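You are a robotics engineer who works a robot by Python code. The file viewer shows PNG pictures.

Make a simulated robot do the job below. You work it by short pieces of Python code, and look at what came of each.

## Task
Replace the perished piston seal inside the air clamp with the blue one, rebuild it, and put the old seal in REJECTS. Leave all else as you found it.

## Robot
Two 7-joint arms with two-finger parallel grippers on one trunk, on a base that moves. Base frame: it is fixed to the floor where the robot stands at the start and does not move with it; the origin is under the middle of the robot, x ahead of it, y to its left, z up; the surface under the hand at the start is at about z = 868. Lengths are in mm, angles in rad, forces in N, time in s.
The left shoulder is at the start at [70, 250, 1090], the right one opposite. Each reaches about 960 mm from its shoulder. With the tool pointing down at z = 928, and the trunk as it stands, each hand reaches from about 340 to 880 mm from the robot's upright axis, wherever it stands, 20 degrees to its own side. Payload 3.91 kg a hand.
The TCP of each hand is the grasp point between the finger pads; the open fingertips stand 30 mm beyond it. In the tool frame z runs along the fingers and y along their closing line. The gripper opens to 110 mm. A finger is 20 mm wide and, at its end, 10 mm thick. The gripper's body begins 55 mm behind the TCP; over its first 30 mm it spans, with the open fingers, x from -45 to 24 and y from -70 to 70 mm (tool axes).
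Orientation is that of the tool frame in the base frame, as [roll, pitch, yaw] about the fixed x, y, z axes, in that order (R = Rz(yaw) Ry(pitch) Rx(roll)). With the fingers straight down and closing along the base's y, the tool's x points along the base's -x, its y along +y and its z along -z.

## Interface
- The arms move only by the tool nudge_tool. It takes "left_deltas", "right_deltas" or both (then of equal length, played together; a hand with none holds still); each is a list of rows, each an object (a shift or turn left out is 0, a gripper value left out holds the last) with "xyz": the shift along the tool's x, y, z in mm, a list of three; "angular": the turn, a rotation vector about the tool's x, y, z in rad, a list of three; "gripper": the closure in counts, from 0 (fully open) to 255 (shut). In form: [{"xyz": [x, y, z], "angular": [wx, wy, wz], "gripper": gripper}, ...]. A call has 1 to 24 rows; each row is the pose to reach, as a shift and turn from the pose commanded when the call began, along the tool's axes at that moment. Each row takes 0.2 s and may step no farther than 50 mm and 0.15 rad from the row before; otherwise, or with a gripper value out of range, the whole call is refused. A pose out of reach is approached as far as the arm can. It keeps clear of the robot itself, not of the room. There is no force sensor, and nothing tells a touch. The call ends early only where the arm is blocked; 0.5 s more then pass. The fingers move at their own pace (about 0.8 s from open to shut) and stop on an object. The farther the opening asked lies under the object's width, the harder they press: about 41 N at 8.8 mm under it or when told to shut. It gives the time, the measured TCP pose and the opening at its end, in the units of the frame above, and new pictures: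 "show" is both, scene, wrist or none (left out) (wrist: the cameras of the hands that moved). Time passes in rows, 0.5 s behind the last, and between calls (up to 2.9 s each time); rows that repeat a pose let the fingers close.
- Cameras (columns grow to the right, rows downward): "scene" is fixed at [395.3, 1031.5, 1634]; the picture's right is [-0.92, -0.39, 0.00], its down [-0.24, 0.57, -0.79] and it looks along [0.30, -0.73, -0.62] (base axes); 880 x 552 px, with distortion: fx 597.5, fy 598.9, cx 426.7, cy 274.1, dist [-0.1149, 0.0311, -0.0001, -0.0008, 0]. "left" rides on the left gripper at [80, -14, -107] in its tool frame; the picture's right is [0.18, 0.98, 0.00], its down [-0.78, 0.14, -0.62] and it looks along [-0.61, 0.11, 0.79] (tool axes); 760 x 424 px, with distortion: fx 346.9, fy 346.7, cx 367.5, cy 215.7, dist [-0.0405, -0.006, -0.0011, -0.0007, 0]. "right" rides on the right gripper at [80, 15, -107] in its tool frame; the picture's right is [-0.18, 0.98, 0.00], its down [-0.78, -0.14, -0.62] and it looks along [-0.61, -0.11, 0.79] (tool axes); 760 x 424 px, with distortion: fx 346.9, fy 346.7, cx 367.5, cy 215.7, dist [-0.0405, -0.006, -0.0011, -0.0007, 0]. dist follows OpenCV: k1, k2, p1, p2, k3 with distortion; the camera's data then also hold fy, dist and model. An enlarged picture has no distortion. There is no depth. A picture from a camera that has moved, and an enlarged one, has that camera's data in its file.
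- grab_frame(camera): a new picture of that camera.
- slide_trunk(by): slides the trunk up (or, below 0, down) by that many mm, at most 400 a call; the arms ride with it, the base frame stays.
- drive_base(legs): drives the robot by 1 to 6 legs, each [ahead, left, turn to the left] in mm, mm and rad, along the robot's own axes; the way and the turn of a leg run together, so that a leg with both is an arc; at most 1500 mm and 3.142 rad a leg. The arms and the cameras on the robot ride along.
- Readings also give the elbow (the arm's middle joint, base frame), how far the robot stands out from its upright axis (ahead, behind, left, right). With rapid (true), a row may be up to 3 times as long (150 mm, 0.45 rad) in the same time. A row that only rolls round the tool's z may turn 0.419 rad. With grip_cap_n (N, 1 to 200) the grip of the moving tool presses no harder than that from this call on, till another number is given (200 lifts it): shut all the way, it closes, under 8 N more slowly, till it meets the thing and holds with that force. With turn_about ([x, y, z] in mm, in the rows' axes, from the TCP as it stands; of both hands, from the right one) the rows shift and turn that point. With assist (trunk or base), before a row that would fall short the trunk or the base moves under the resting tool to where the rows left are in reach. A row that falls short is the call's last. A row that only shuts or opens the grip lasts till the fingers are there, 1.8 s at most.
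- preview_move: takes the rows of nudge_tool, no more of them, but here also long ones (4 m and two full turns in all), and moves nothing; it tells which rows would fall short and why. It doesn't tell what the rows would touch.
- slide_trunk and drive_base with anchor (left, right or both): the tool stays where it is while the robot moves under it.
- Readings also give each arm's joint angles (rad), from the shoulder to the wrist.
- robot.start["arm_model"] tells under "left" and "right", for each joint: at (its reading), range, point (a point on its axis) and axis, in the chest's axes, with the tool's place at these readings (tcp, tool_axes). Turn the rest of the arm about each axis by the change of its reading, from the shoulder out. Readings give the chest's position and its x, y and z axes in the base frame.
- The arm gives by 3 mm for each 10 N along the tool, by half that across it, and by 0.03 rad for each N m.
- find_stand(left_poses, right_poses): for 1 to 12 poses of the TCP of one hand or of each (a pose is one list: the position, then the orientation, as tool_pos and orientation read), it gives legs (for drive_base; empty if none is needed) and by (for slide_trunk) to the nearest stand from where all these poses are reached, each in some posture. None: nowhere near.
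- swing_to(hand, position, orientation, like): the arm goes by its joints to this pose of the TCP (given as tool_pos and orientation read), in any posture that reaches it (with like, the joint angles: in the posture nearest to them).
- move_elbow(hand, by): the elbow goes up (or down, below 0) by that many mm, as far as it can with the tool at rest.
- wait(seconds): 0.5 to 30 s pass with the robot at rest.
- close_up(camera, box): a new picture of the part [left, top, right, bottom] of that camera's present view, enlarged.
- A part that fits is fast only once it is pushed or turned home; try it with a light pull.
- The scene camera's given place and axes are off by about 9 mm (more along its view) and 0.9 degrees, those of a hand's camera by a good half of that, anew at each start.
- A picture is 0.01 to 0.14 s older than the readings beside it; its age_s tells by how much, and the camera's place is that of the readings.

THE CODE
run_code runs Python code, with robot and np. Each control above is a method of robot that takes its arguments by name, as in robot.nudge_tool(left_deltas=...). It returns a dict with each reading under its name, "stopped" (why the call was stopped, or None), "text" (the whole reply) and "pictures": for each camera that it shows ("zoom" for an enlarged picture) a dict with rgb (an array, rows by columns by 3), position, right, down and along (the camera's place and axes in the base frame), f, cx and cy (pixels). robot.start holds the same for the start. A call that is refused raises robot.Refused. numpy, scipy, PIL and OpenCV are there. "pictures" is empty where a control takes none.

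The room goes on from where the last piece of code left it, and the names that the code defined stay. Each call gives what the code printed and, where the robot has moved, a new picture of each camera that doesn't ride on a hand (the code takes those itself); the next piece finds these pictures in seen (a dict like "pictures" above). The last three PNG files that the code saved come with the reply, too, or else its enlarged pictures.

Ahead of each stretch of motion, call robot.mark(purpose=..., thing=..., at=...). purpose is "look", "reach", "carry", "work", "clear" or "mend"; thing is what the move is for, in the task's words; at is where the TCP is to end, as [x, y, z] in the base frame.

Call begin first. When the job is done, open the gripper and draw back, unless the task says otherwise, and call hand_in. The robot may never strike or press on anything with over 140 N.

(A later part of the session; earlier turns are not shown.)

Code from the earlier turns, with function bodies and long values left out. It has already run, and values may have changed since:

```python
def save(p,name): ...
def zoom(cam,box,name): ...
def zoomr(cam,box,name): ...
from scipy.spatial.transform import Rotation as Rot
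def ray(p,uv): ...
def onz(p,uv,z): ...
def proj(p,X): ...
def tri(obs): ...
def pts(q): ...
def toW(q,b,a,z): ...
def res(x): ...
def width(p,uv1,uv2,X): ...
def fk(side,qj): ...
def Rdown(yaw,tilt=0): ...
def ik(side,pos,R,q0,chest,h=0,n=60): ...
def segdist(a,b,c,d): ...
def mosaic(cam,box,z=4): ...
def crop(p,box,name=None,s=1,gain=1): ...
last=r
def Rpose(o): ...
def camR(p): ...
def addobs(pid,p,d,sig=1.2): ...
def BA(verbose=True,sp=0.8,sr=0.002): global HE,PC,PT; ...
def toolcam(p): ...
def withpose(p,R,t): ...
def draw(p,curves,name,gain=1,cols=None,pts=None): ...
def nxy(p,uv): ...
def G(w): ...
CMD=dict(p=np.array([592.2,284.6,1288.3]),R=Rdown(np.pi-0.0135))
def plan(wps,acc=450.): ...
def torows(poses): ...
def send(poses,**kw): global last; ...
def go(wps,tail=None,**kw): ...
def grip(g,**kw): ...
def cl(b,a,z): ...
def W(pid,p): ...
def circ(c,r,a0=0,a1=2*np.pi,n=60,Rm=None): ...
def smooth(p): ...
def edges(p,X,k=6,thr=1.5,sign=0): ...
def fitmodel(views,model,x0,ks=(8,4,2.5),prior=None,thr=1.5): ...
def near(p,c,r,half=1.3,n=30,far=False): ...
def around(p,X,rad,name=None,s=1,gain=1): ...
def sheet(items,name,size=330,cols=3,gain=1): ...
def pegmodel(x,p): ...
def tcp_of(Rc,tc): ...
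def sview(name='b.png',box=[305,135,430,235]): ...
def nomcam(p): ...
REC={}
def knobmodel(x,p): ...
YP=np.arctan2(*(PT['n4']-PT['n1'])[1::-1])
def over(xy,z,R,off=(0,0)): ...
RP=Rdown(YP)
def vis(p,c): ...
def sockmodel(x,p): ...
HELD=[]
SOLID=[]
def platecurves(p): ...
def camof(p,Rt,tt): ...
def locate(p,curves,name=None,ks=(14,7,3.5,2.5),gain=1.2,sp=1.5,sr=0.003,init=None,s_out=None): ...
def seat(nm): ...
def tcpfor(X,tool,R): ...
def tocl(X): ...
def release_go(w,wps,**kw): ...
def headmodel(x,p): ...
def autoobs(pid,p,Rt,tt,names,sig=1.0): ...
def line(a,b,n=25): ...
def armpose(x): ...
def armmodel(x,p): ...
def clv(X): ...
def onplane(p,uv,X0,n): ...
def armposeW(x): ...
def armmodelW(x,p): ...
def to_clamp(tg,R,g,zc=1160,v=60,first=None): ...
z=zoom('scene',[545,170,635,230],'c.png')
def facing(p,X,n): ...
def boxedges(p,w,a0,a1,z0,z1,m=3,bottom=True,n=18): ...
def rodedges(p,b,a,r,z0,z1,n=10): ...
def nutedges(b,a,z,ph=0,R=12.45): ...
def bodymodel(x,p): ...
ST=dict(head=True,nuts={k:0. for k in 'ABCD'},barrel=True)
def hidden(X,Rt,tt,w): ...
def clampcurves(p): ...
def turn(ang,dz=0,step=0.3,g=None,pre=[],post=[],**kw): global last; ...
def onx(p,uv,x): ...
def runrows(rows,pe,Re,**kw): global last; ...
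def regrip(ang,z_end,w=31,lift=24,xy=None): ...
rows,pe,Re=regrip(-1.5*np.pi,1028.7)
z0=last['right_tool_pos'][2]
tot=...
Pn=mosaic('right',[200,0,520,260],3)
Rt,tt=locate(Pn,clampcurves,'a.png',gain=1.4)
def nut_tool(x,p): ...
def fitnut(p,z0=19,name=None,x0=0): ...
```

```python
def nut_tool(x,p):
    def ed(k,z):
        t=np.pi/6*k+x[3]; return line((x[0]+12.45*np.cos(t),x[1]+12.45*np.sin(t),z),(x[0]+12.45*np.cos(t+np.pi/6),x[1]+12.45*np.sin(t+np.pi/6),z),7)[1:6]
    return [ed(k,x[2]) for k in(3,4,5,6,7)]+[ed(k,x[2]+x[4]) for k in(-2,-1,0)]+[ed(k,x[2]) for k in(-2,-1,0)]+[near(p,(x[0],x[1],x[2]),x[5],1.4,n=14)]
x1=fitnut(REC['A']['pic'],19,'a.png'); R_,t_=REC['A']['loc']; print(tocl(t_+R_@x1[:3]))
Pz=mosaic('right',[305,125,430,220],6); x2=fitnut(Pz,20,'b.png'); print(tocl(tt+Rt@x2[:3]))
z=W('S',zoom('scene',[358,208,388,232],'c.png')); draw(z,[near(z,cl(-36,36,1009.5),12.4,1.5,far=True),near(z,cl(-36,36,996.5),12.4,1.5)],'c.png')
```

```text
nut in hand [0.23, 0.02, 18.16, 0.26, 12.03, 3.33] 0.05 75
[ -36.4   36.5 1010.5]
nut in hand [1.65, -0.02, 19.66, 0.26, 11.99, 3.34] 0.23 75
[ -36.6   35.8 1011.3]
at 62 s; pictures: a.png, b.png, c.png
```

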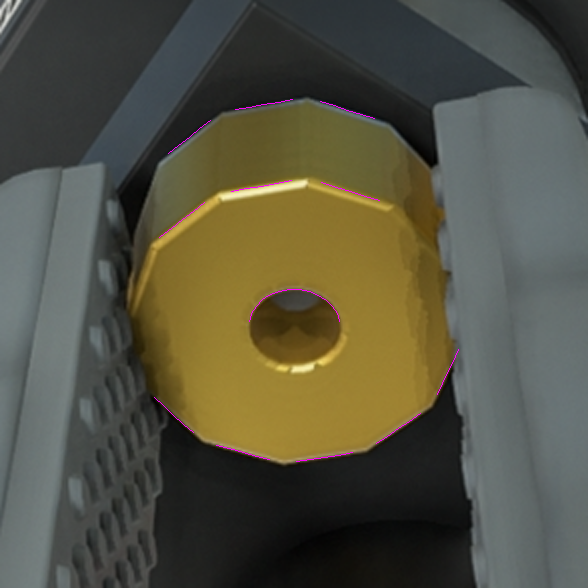

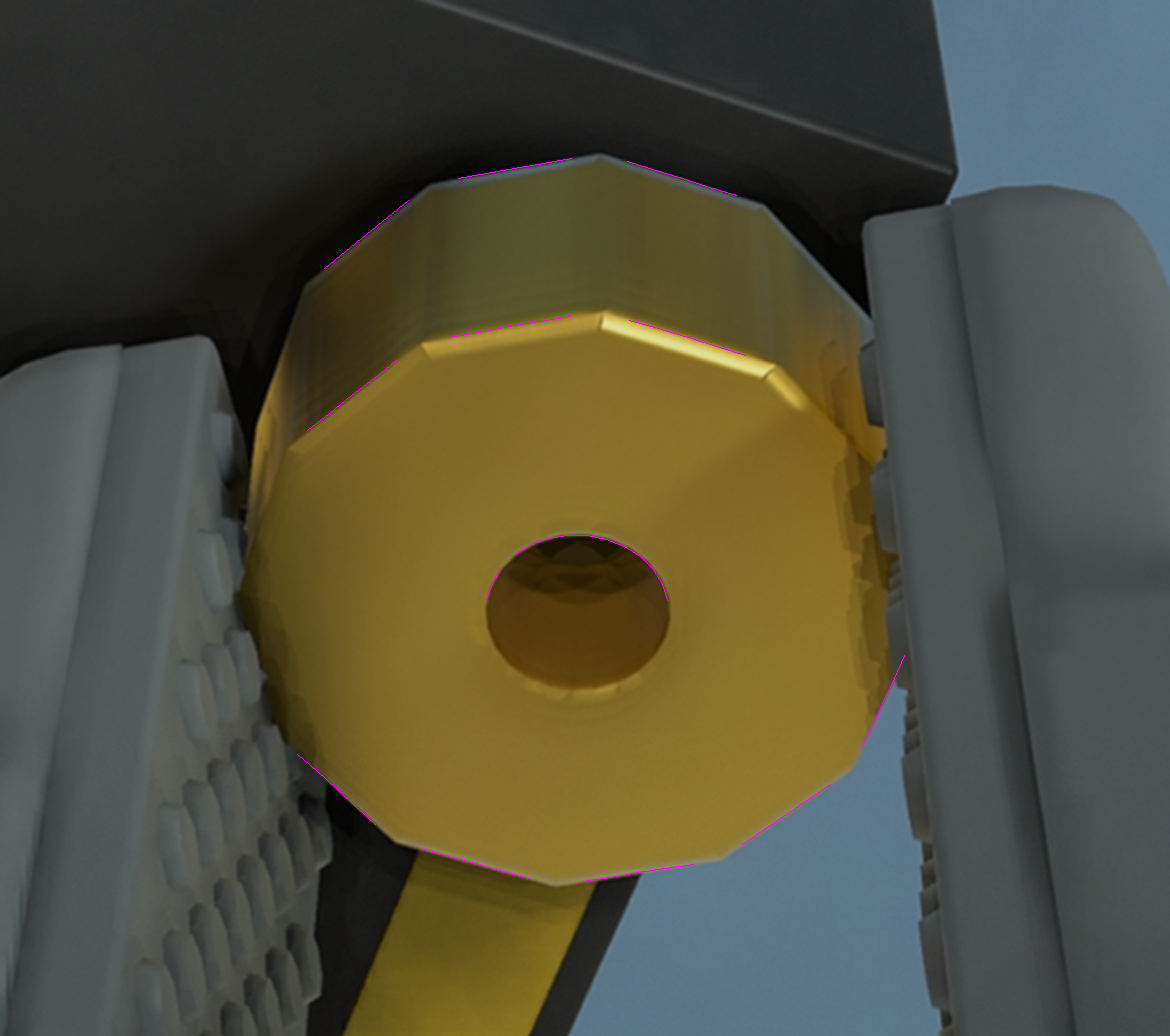

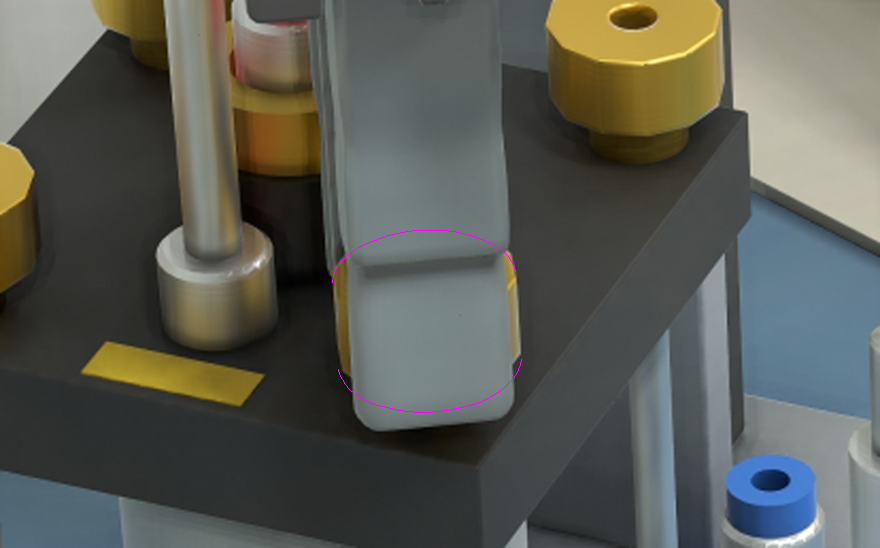

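```python
zb_=last['right_tool_pos'][2]; pA=CMD['p'].copy()
r=go([dict(p=CMD['p']+[1.0,0.3,2.8],v=15)]); print('rise',r['right_tool_pos'][2]-zb_)
Pn=mosaic('right',[200,0,520,260],3); Rt,tt=locate(Pn,clampcurves,'a.png',gain=1.4); print(tocl(tt+Rt@x2[:3]))
```

```text
[2 rows] t=63.0 cmd=[ 854.4  196.2 1035. ] err=[-0.5 -1.1 -5.1] rot=[1.3 0.9 6.3] w=23.2 q=[1.52, 0.7, -1.66, 1.53, -1.61, 1.44, -2.92] chestz=1290.5
rise 0.0
locate: n 108 of 204 med 0.27 vs reading [ 1.  -0.2  0.8] [ 2.  -2.1  1.3] | vs cmd [-0.24, 0.38, -4.0] [ 3.9 -0.1  7.1]
[ -36.6   35.9 1011.3]
at 63 s; pictures: scene, a.png
```

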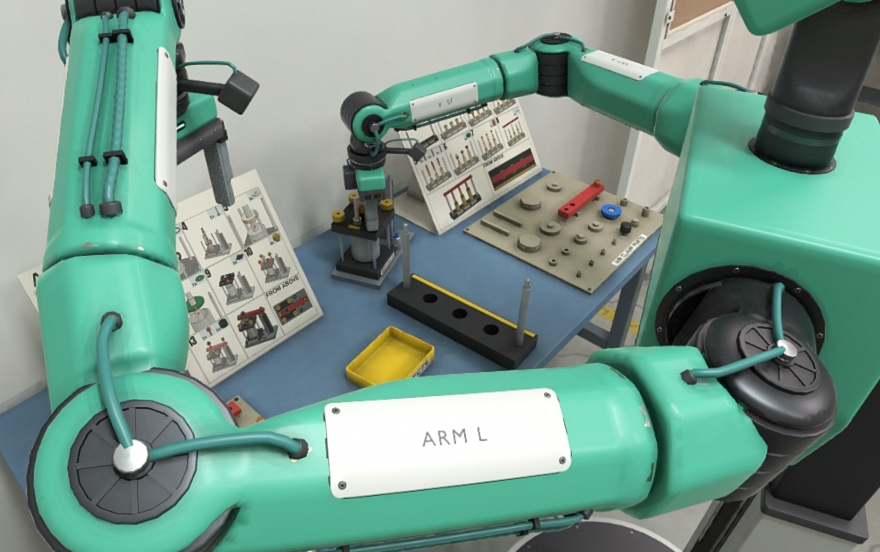

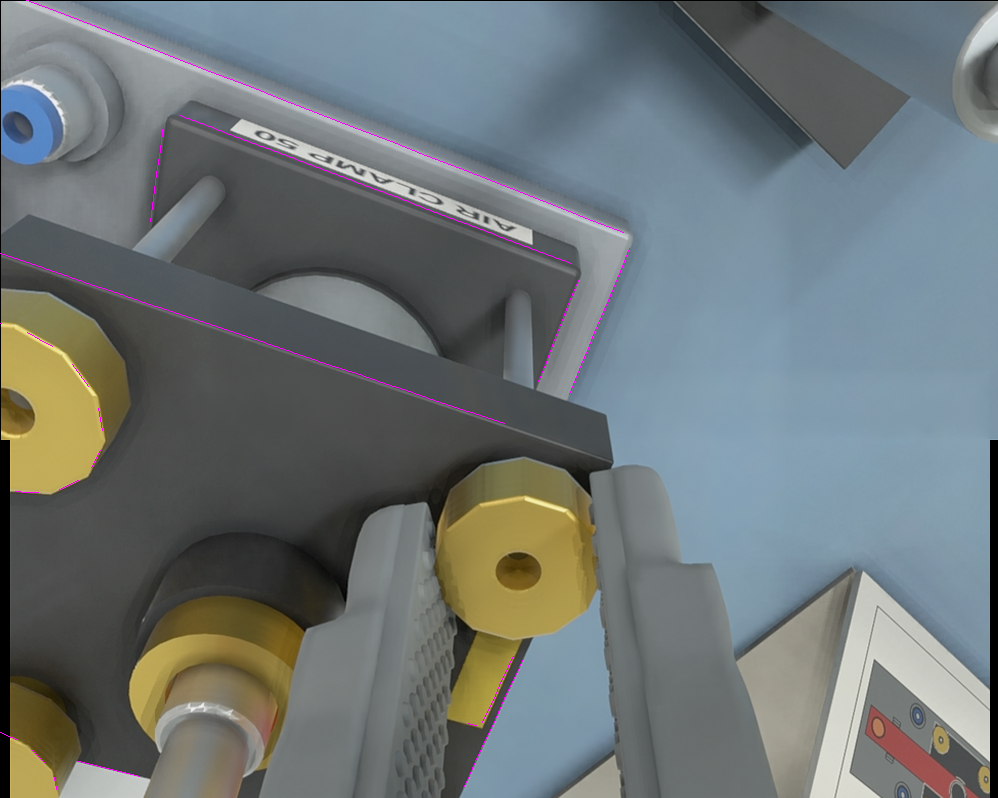

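```python
rows,pe,Re=regrip(-np.radians(330),1030.0,w=29.5,xy=pA[:2]+[0.4,-0.6])
r=runrows(rows,pe,Re)
Pz=mosaic('right',[305,125,430,220],6); x2=fitnut(Pz,20)
z0=last['right_tool_pos'][2]
for i,a_ in enumerate((1.92,1.92,1.92)):
    if i==0:
        p0=CMD['p'].copy(); R0_=CMD['R'].copy(); n=5
        rows=[dict(xyz=[0,0,-4.5],angular=[0,0,-0.1])]+[dict(xyz=[0,0,-4.5],angular=[0,0,-0.1-(a_-0.1)*(k+1)/n]) for k in range(n)]
        r=runrows(rows,p0+[0,0,4.5],R0_@Rot.from_rotvec([0,0,-a_]).as_matrix())
    else: r=turn(a_,step=0.4)
    tot+=a_; dz=r['right_tool_pos'][2]-z0; print('total',round(tot,2),'rise',round(dz,2))
    if dz>2.8: break
Pn=mosaic('right',[200,0,520,260],3); Rt,tt=locate(Pn,clampcurves,'a.png',gain=1.4); print(tocl(tt+Rt@x2[:3]))
s_after=zoom('scene',[325,195,405,290],'c.png')
```

```text
[22 rows] t=68.0 cmd=[ 853.8  195.3 1030. ] err=[-0.7 -0.5  0. ] rot=[0.2 5.  4.7] w=23.2 q=[1.5, 0.7, -1.64, 1.52, -1.61, 1.45, 2.83]
nut in hand [0.33, 0.04, 19.47, 0.25, 11.87, 3.33] 0.25 75
[6 rows] t=69.6 cmd=[ 853.8  195.3 1034.5] err=[-0.3 -0.2 -4.2] rot=[-0.2  2.   3.7] w=23.2 q=[1.51, 0.7, -1.65, 1.53, -1.61, 1.45, 0.92]
total 7.95 rise 0.3
[turn 1.92, 6 rows] t=71.3 cmd=[ 853.8  195.3 1034.5] err=[-2.8  0.7 -2.9] rot=[-0.6 -1.8  3.7] w=23.2 q=[1.52, 0.7, -1.68, 1.53, -1.6, 1.43, -1.0]
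total 9.87 rise 1.6
[turn 1.92, 6 rows] t=72.9 cmd=[ 853.8  195.3 1034.5] err=[-2.6 -0.9 -3.1] rot=[ 3.  -1.6  2.9] w=23.2 q=[1.53, 0.7, -1.68, 1.53, -1.6, 1.42, -2.92]
total 11.79 rise 1.4
locate: n 112 of 204 med 0.26 vs reading [ 2.2 -0.5  0.7] [ 2.1 -1.8 -0.8] | vs cmd [-0.92, 0.41, -2.54] [ 4.7 -1.2  1.7]
[ -36.8   35.8 1012.5]
at 73 s; pictures: scene, a.png, c.png
```

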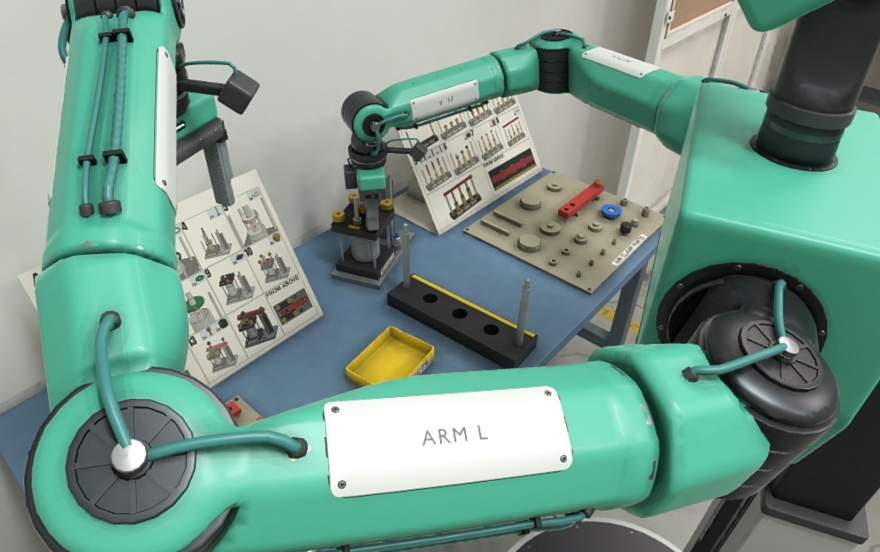

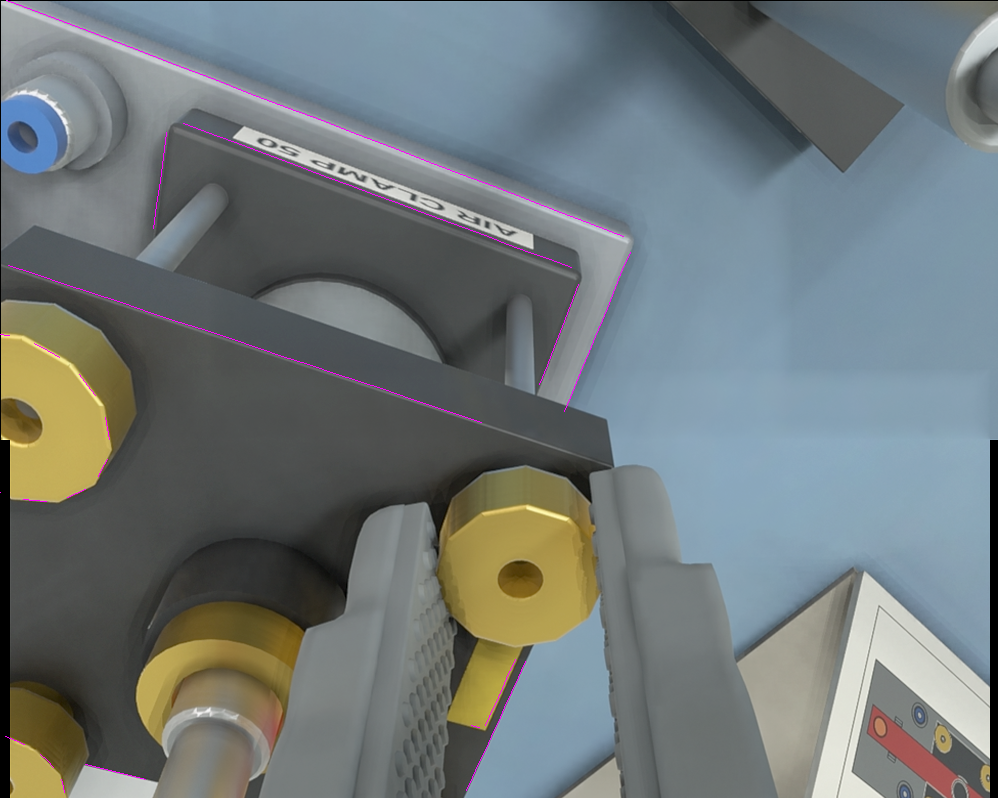

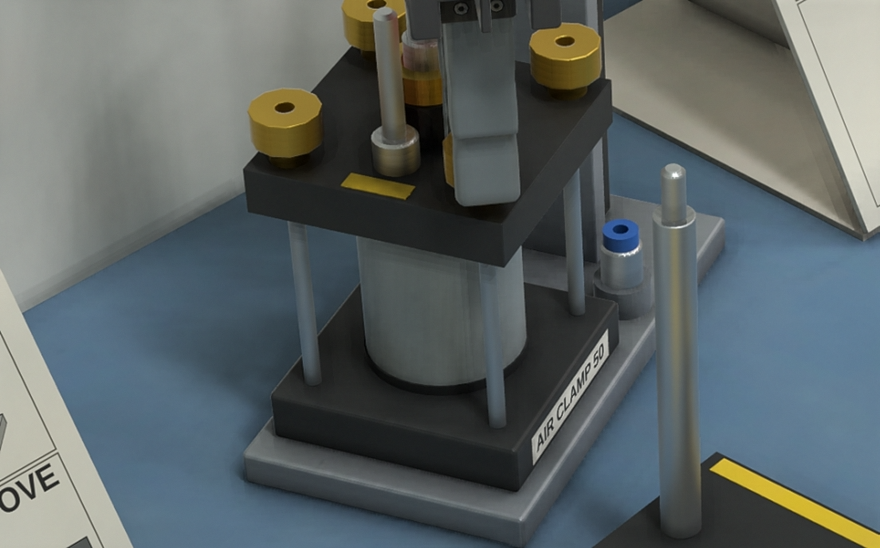

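```python
def pullturn(a_,dz,step=0.4):
    p0=CMD['p'].copy(); R0_=CMD['R'].copy(); s0=np.sign(a_)*0.12; n=int(np.ceil(abs(a_-s0)/step))
    rows=[dict(xyz=[0,0,-dz],angular=[0,0,-s0])]+[dict(xyz=[0,0,-dz],angular=[0,0,-s0-(a_-s0)*(k+1)/n]) for k in range(n)]
    return runrows(rows,p0+[0,0,dz],R0_@Rot.from_rotvec([0,0,-a_]).as_matrix())
rows,pe,Re=regrip(-np.radians(330),1031.0,w=29.5,xy=CMD['p'][:2])
r=runrows(rows,pe,Re)
Pz=mosaic('right',[305,125,430,220],6); x2=fitnut(Pz,20)
z0=last['right_tool_pos'][2]
for i,a_ in enumerate((1.3,1.6,1.6,1.26)):
    r=pullturn(a_,5) if i==0 else turn(a_,step=0.4)
    tot+=a_; dz=r['right_tool_pos'][2]-z0; print('total',round(tot,2),'rise',round(dz,2))
    if dz>3.2: break
Pn=mosaic('right',[200,0,520,260],3); Rt,tt=locate(Pn,clampcurves,'a.png',gain=1.4); print(tocl(tt+Rt@x2[:3]))
s_after=zoom('scene',[325,195,405,290],'c.png')
```

```text
[22 rows] t=78.0 cmd=[ 853.8  195.3 1031. ] err=[-1.8 -1.6 -1.3] rot=[3.4 4.6 3.3] w=23.2 q=[1.53, 0.7, -1.68, 1.52, -1.6, 1.43, 2.84]
nut in hand [0.16, 0.06, 18.56, 0.25, 11.86, 3.32] 0.24 75
[4 rows] t=79.3 cmd=[ 853.8  195.3 1036. ] err=[-0.6 -0.5 -6.5] rot=[-4.8  3.   3.3] w=23.2 q=[1.52, 0.7, -1.68, 1.52, -1.61, 1.43, 1.54]
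total 13.09 rise -0.2
[turn 1.60, 5 rows] t=80.6 cmd=[ 853.8  195.3 1036. ] err=[-0.4  0.9 -5. ] rot=[-0.5  1.   5.3] w=23.2 q=[1.52, 0.7, -1.68, 1.53, -1.61, 1.42, -0.05]
total 14.69 rise 1.3
[turn 1.60, 5 rows] t=82.0 cmd=[ 853.8  195.3 1036. ] err=[-2.3 -0.7 -3.8] rot=[1.7 1.2 6.3] w=23.2 q=[1.53, 0.7, -1.7, 1.53, -1.6, 1.42, -1.66]
total 16.29 rise 2.5
[turn 1.26, 4 rows] t=83.1 cmd=[ 853.8  195.3 1036. ] err=[-2.8  0.1 -4.6] rot=[-0.6  2.   4.5] w=23.2 q=[1.54, 0.7, -1.7, 1.52, -1.59, 1.42, -2.92]
total 17.55 rise 1.7
locate: n 110 of 203 med 0.27 vs reading [ 1.6 -1.   0.5] [ 2.3 -0.2 -1.2] | vs cmd [-1.02, 0.31, -3.88] [3.9 3.6 4.1]
[ -36.9   35.8 1013.6]
at 83 s; pictures: scene, a.png, c.png
```

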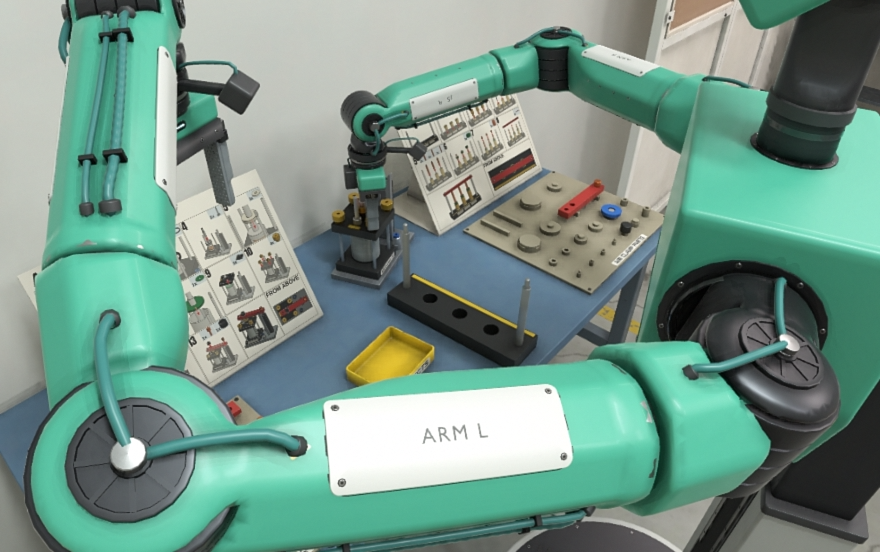

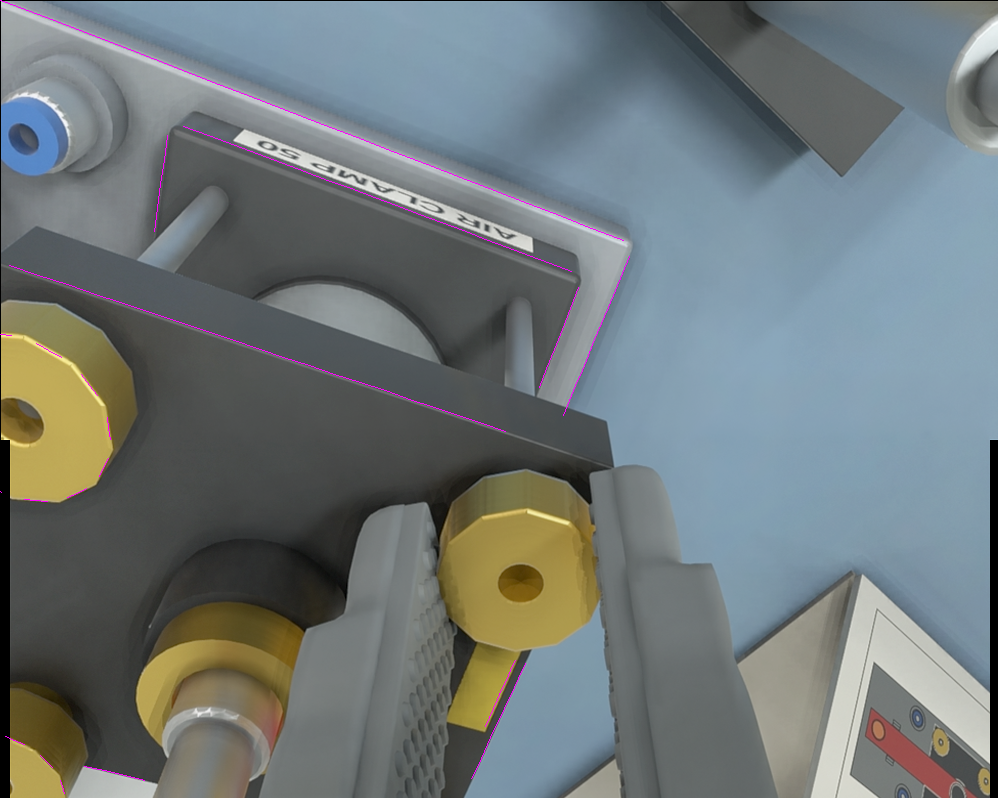

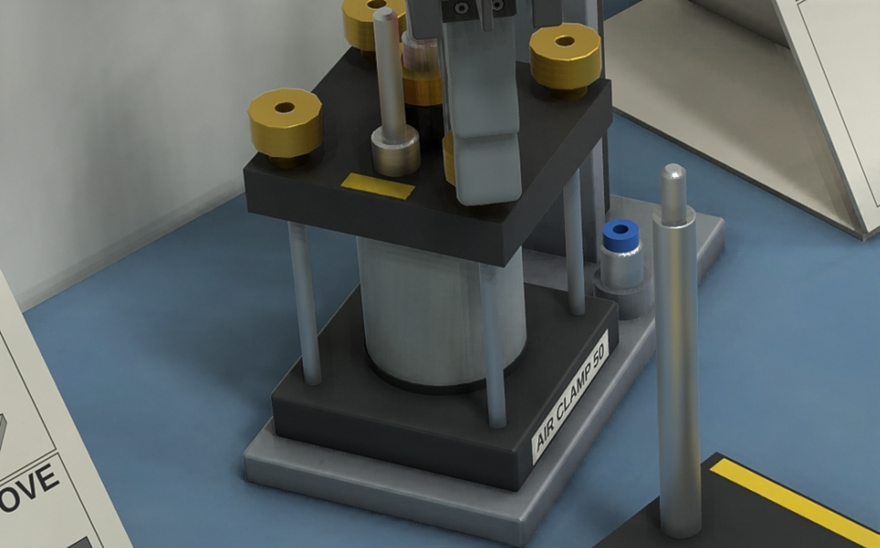

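```python
rows,pe,Re=regrip(-np.radians(330),1032.3,w=29.5,xy=CMD['p'][:2])
r=runrows(rows,pe,Re)
Pz=mosaic('right',[305,125,430,220],6); x2=fitnut(Pz,20)
z0=last['right_tool_pos'][2]
for i,a_ in enumerate((1.9,1.93,1.93)):
    r=pullturn(a_,5.5) if i==0 else turn(a_,step=0.4)
    tot+=a_; dz=r['right_tool_pos'][2]-z0; print('total',round(tot,2),'rise',round(dz,2),r['chest position'])
    if dz>3.6: break
Pn=mosaic('right',[200,0,520,260],3); Rt,tt=locate(Pn,clampcurves,'a.png',gain=1.4); print(tocl(tt+Rt@x2[:3]))
s_after=zoom('scene',[325,195,405,290],'c.png')
```

```text
[22 rows] t=88.3 cmd=[ 853.8  195.3 1032.3] err=[-2.6 -0.9  0.8] rot=[-0.2  4.1  3.9] w=23.2 q=[1.54, 0.7, -1.7, 1.52, -1.58, 1.42, 2.84]
nut in hand [-0.22, 0.02, 20.04, 0.25, 11.91, 3.34] 0.22 75
[6 rows] t=89.9 cmd=[ 853.8  195.3 1037.8] err=[-0.4 -0.3 -5.6] rot=[-1.3  2.2  7.9] w=23.2 q=[1.57, 0.7, -1.73, 1.53, -1.57, 1.41, 0.94]
total 19.45 rise -0.9 [206.6, 441.8, 1290.2]
[turn 1.93, 6 rows] t=91.7 cmd=[ 853.8  195.3 1037.8] err=[-1.4  1.4 -4.2] rot=[ 1.3 -1.3 12.9] w=23.2 q=[1.57, 0.7, -1.72, 1.53, -1.57, 1.41, -0.99]
total 21.38 rise 0.5 [206.2, 441.7, 1289.5]
[turn 1.93, 6 rows] t=93.2 cmd=[ 853.8  195.3 1037.8] err=[-1.3 -0.7 -4.9] rot=[0.5 7.5 5.1] w=23.2 q=[1.56, 0.7, -1.71, 1.53, -1.57, 1.43, -2.92]
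total 23.31 rise -0.2 [206.1, 442.7, 1287.0]
locate: n 115 of 204 med 0.3 vs reading [ 1.1 -0.1  1.1] [ 2.3 -2.3 -0.6] | vs cmd [-1.13, 0.15, -3.48] [4.1 5.7 3.5]
[ -36.7   35.8 1014.3]
at 93 s; pictures: scene, a.png, c.png
```

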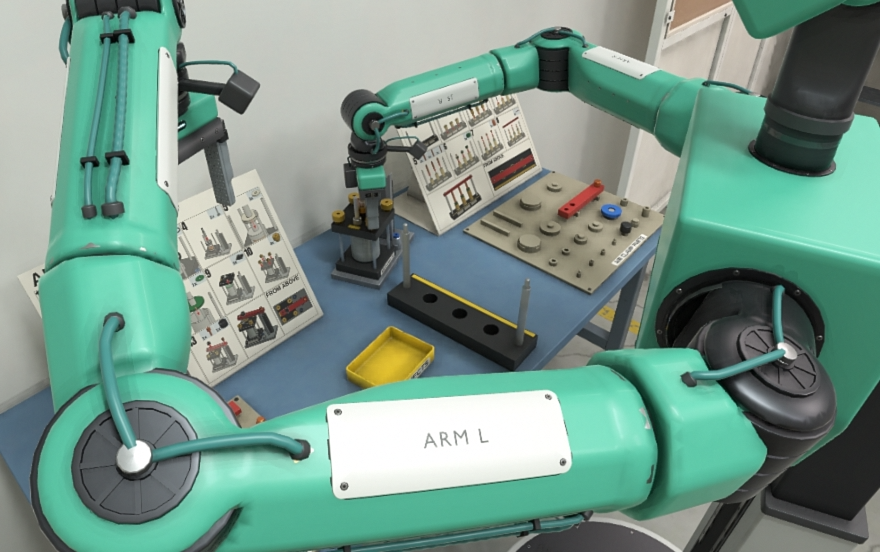

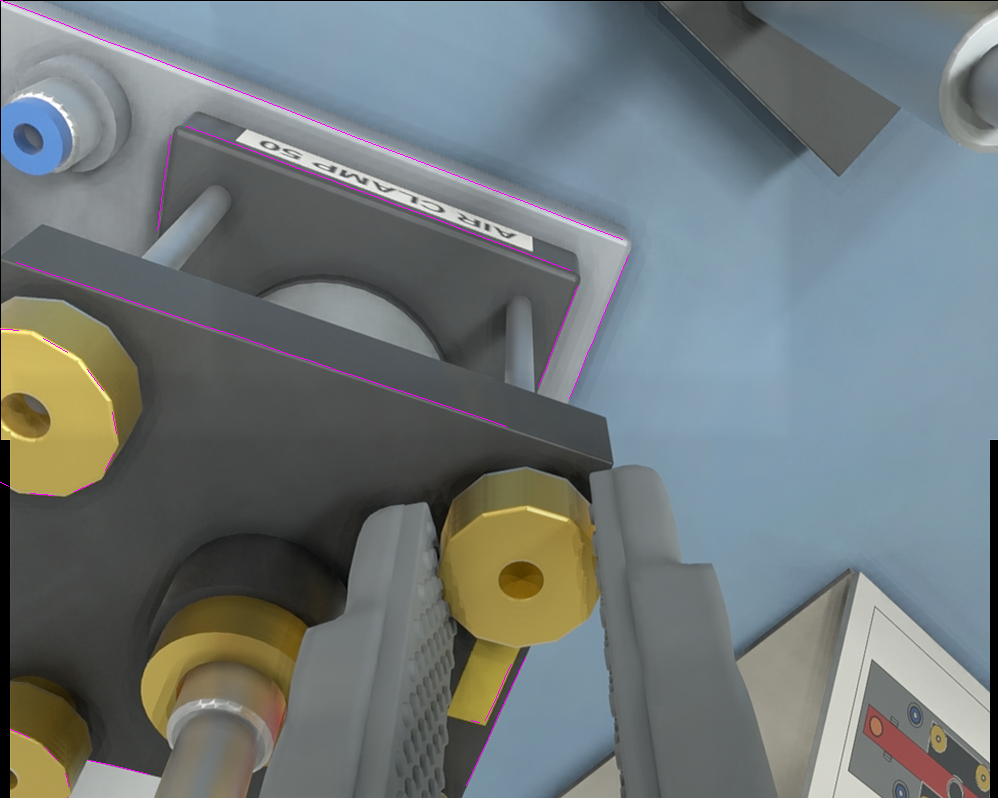

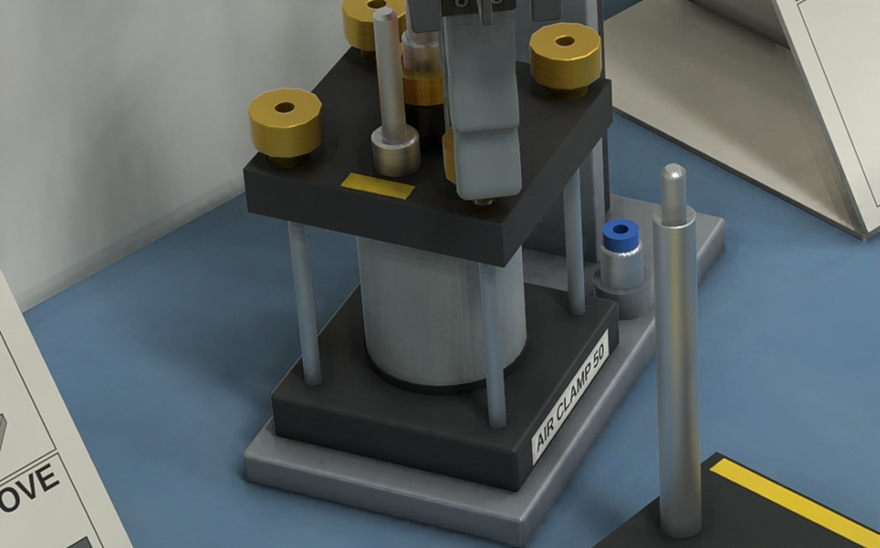

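```python
STK=np.radians(330)
def stroke_off(zg,lift=24,w=29.5,pull=5.5,xy=None):
    rows,pe,Re=regrip(-STK,zg,w=w,lift=lift,xy=CMD['p'][:2] if xy is None else xy); runrows(rows,pe,Re)
    z0=last['right_tool_pos'][2]; r=pullturn(STK,pull); return r['right_tool_pos'][2]-z0
zg=1033.2
for i in range(3):
    dz=stroke_off(zg); tot+=STK; zg+=0.92
    Pn=mosaic('right',[200,0,520,260],3); Rt,tt=locate(Pn,clampcurves,'a.png',gain=1.4); x2=fitnut(Pn,20)
    print('total',round(tot,2),'rise',round(dz,2),tocl(tt+Rt@x2[:3]))
    if tt[2]-CMD['p'][2]>-1.8: break
s_after=zoom('scene',[325,195,405,290],'c.png')
```

```text
[22 rows] t=98.1 cmd=[ 853.8  195.3 1033.2] err=[-1.  -0.9 -0.8] rot=[-6.   5.9  3.5] w=23.2 q=[1.6, 0.69, -1.78, 1.52, -1.54, 1.39, 2.84]
[16 rows] t=101.9 cmd=[ 853.8  195.3 1038.7] err=[-2.  -1.3 -0.8] rot=[-2.6  6.7  9.1] w=23.2 q=[1.57, 0.7, -1.72, 1.52, -1.56, 1.42, -2.93]
locate: n 139 of 206 med 0.49 vs reading [ 1.5 -0.8  0.8] [ 1.9 -5.3 -0.7] | vs cmd [-1.21, -0.22, 0.93] [1.  3.6 7.2]
nut in hand [-0.24, -0.02, 19.66, 0.25, 12.06, 3.3] 0.21 75
total 29.07 rise 5.5 [ -36.7   35.4 1020. ]
at 102 s; pictures: scene, a.png, c.png
```

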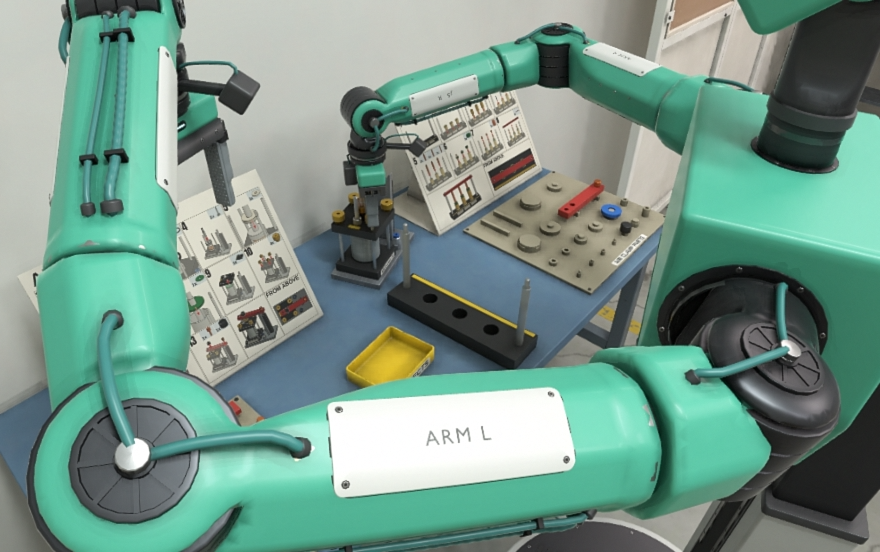

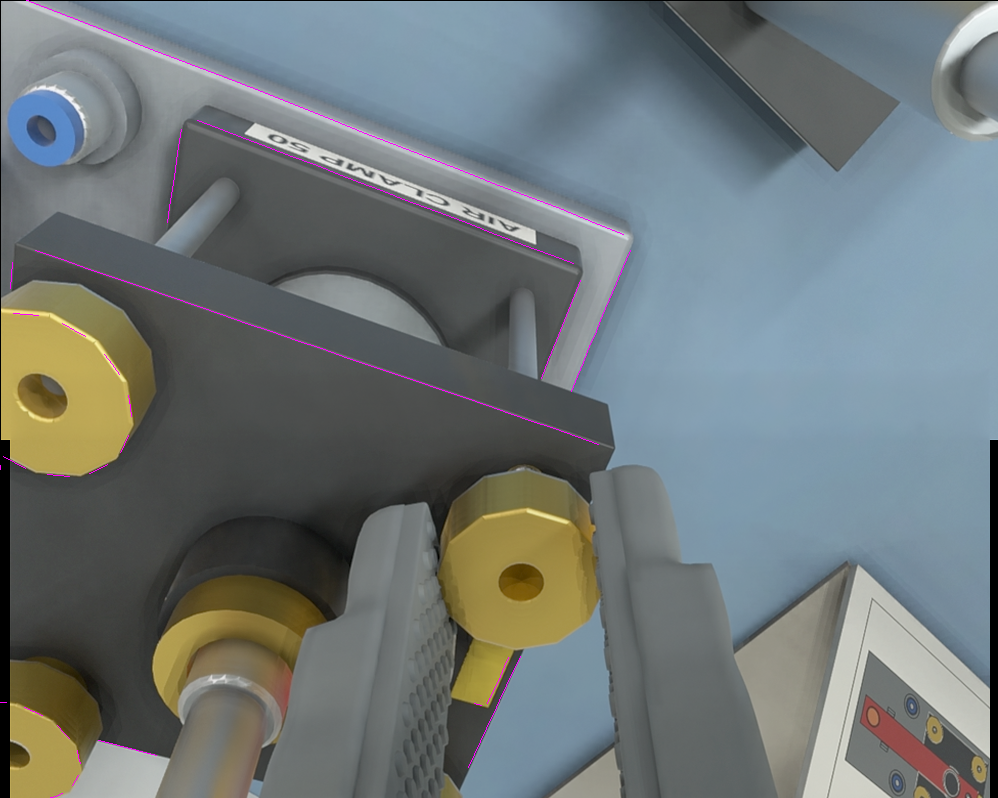

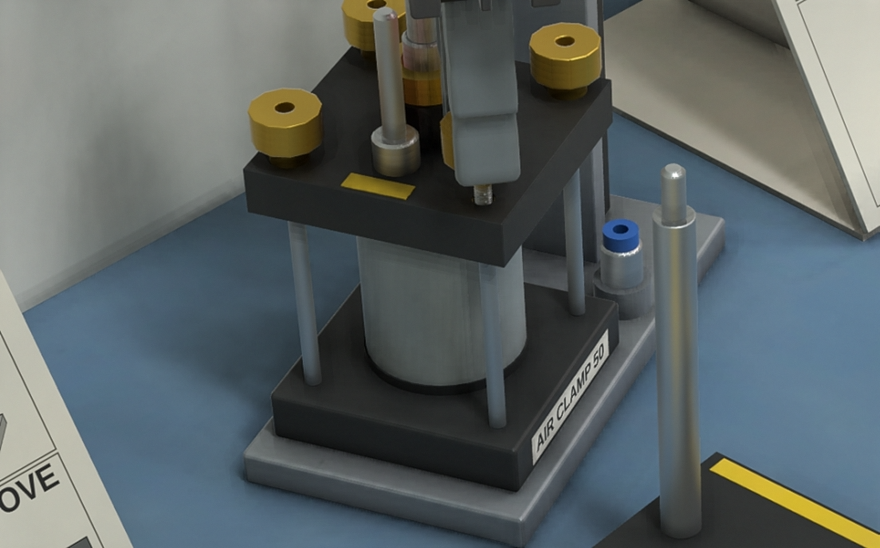

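```python
RN=12.53
def nut_tool(x,p):
    def ed(k,z):
        t=np.pi/6*k+x[3]; return line((x[0]+RN*np.cos(t),x[1]+RN*np.sin(t),z),(x[0]+RN*np.cos(t+np.pi/6),x[1]+RN*np.sin(t+np.pi/6),z),7)[1:6]
    return [ed(k,x[2]) for k in(3,4,5,6,7)]+[ed(k,x[2]+x[4]) for k in(-2,-1,0)]+[ed(k,x[2]) for k in(-2,-1,0)]+[near(p,(x[0],x[1],x[2]),x[5],1.4,n=14)]
x1=fitnut(REC['A']['pic'],19); R_,t_=REC['A']['loc']; print(tocl(t_+R_@x1[:3]))
def yawof(R): return np.arctan2(R[1,0],R[0,0])
def spin(wps,y0,y1,i0,i1):
    # spread a (possibly >pi) yaw change over waypoints i0..i1 by adding mid points
    P=[CMD['p']]+[np.array(w['p'],float) for w in wps]; L=np.array([np.linalg.norm(P[i+1]-P[i]) for i in range(len(wps))]); Lw=np.zeros(len(wps)); Lw[i0:i1+1]=L[i0:i1+1]
    f=np.cumsum(Lw)/Lw.sum(); out=[]; fp=0
    for i,w in enumerate(wps):
        w=dict(w)
        if abs((f[i]-fp)*(y1-y0))>2.0:
            m=dict(w); m.update(p=(P[i]+P[i+1])/2,R=Rdown(y0+(y1-y0)*(f[i]+fp)/2),r=0); out.append(m)
        if i>=i0: w['R']=Rdown(y0+(y1-y0)*f[i])
        out.append(w); fp=f[i]
    return out
def to_plate(tg,lift,y0,y1,vl=40,zc=1150,zp=1030):
    p0=CMD['p'].copy()
    w=[dict(p=p0+[0,0,lift],v=vl),dict(p=[p0[0],p0[1],max(zc,p0[2]+lift+30)],r=40),dict(p=[tg[0],tg[1],max(zp,tg[2]+70)],r=55),dict(p=tg+[0,0,20]),dict(p=tg,v=60)]
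    return spin(w,y0,y1,1,3)
YNOW=yawof(CMD['R'])%(2*np.pi); print(YNOW)
del ST['nuts']['A']
tg=tcpfor(seat('n1')+[0,0,28],(-0.8,0,40.6),RP)
robot.mark(purpose='carry',thing='brass nut of the air clamp',at=(tg-[0,0,28]).tolist())
r=go(to_plate(tg,12,YNOW,YP),show='wrist'); save(r['pictures']['right'],'a.png')
HELD[:]=[('cyl',-0.8,0,20,33,12.6),('cyl',-0.8,0,20,41,7)]; SOLID[:]=[(399.7,-173.4,877,896,13.5),(443.1,-239.4,877,886,25.5)]
Ph=mosaic('right',[290,0,560,230],3); Rt,tt=locate(Ph,platecurves,'b.png'); xn=fitnut(Ph,20)
print(tt+Rt@[xn[0],xn[1],xn[2]+20],seat('n1')); sk=W('S',sview('c.png',[325,170,405,240]))
```

```text
nut in hand [-0.25, -0.07, 18.9, 0.26, 12.07, 3.35] 0.04 75
[ -36.1   36.1 1009.8]
3.7270861514826037
[23 rows] t=106.9 cmd=[ 417.4 -122.5  946.3] err=[-2.7 -3.2  2. ] rot=[-3.3  2.8  2.3] w=23.2 q=[1.64, 2.12, -2.08, 2.22, -1.89, 1.24, -1.09] chestz=1289.3
locate: n 340 of 360 med 0.25 vs reading [1.2 1.1 0.3] [ 0.1 -3.9 -2.1] | vs cmd [-1.12, -2.32, 2.6] [-3.2 -3.1 -1.9]
nut in hand [-4.01, -0.87, 25.71, 0.25, 12.7, 3.91] 0.19 75
[ 414.2 -128.5  903.1] [ 417.1 -123.3  877.7]
at 107 s; pictures: scene, a.png, b.png, c.png
```

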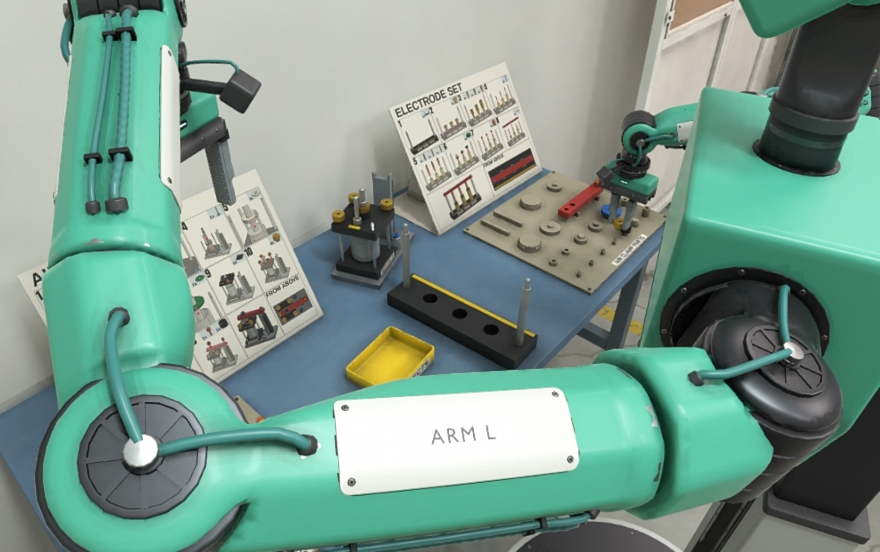

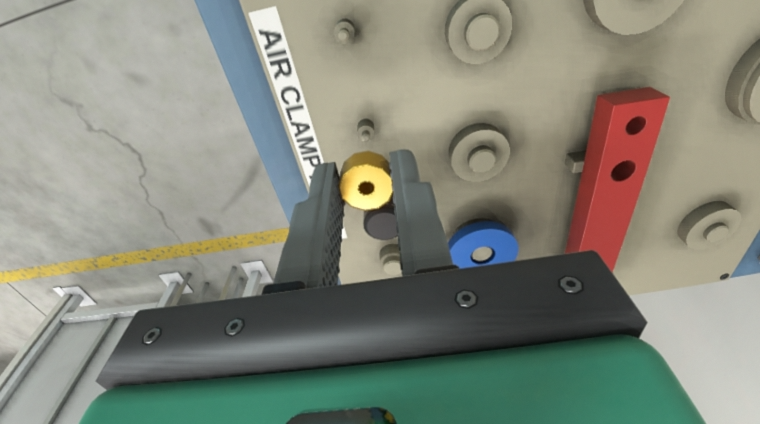

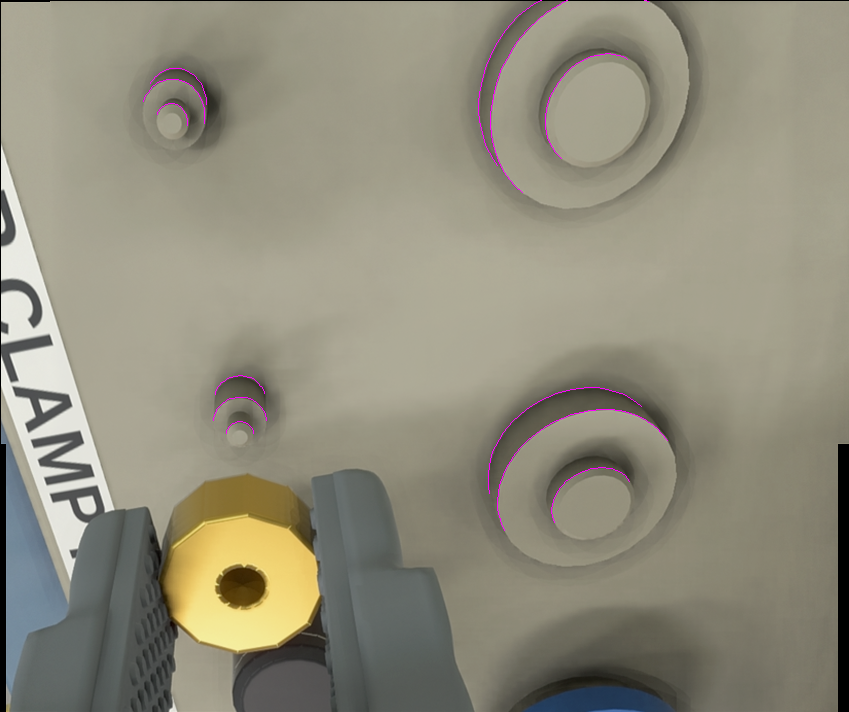

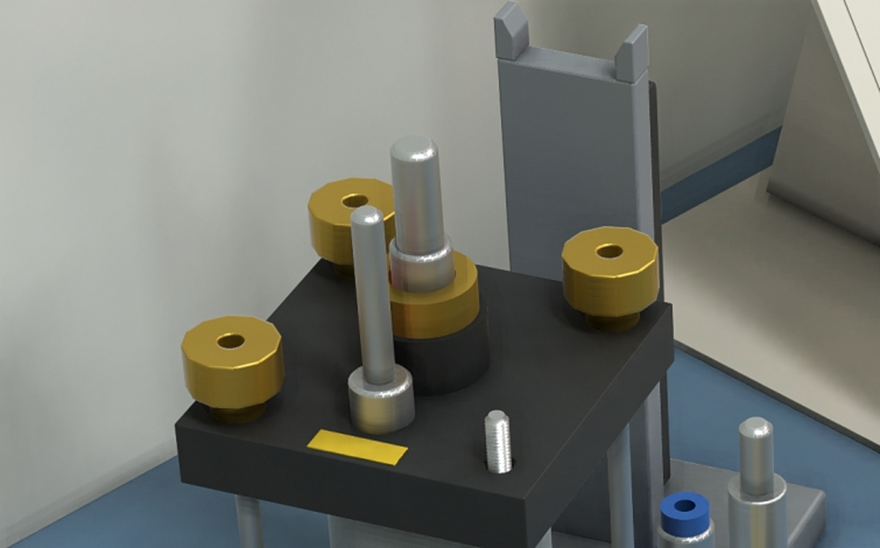

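```python
xn=fitnut(Pn,20); kt=toolcam(Ph); q_=around(kt,(0,0,24),22,s=2); draw(q_,nut_tool(xn,q_),'a.png')
def place(X,tool,R,Rt,tt,dz=0.2,v=25,name='b.png',curves=platecurves,box=[290,0,560,230]):
    # correct by the located error, keep the commanded orientation
    tg=CMD['p']+(np.array(X)-(tt+Rt@np.array(tool)))+[0,0,dz]
    h=CMD['p'][2]-tg[2]
    go([dict(p=tg+[0,0,min(14,h*0.55)],v=70,r=5),dict(p=tg,v=v)])
    P=mosaic('right',box,3); R2,t2=locate(P,curves,name); print('part vs seat',np.round(t2+R2@np.array(tool)-X,2).tolist()); return P,R2,t2
tool=(xn[0],0,xn[2]+20)
P,R2,t2=place(seat('n1'),tool,RP,Rt,tt)
z=zoom('scene',[595,205,650,245],'c.png')
```

```text
nut in hand [-0.74, -0.12, 20.42, 0.25, 12.11, 3.31] 0.21 75
[5 rows] t=108.3 cmd=[ 418.4 -120.1  915.7] err=[-1.1 -2.2  2.8] rot=[-3.3  2.8  2.3] w=23.2 q=[1.64, 2.08, -2.17, 2.19, -1.94, 1.16, -1.06] chestz=1287.9
locate: n 288 of 289 med 0.24 vs reading [0.8 1.2 0.6] [ 0.2 -2.8 -2.7] | vs cmd [-0.7, -2.44, 2.57] [-2.8 -1.8 -1.9]
part vs seat [0.37, -0.1, 0.17]
at 108 s; pictures: scene, a.png, b.png, c.png
```

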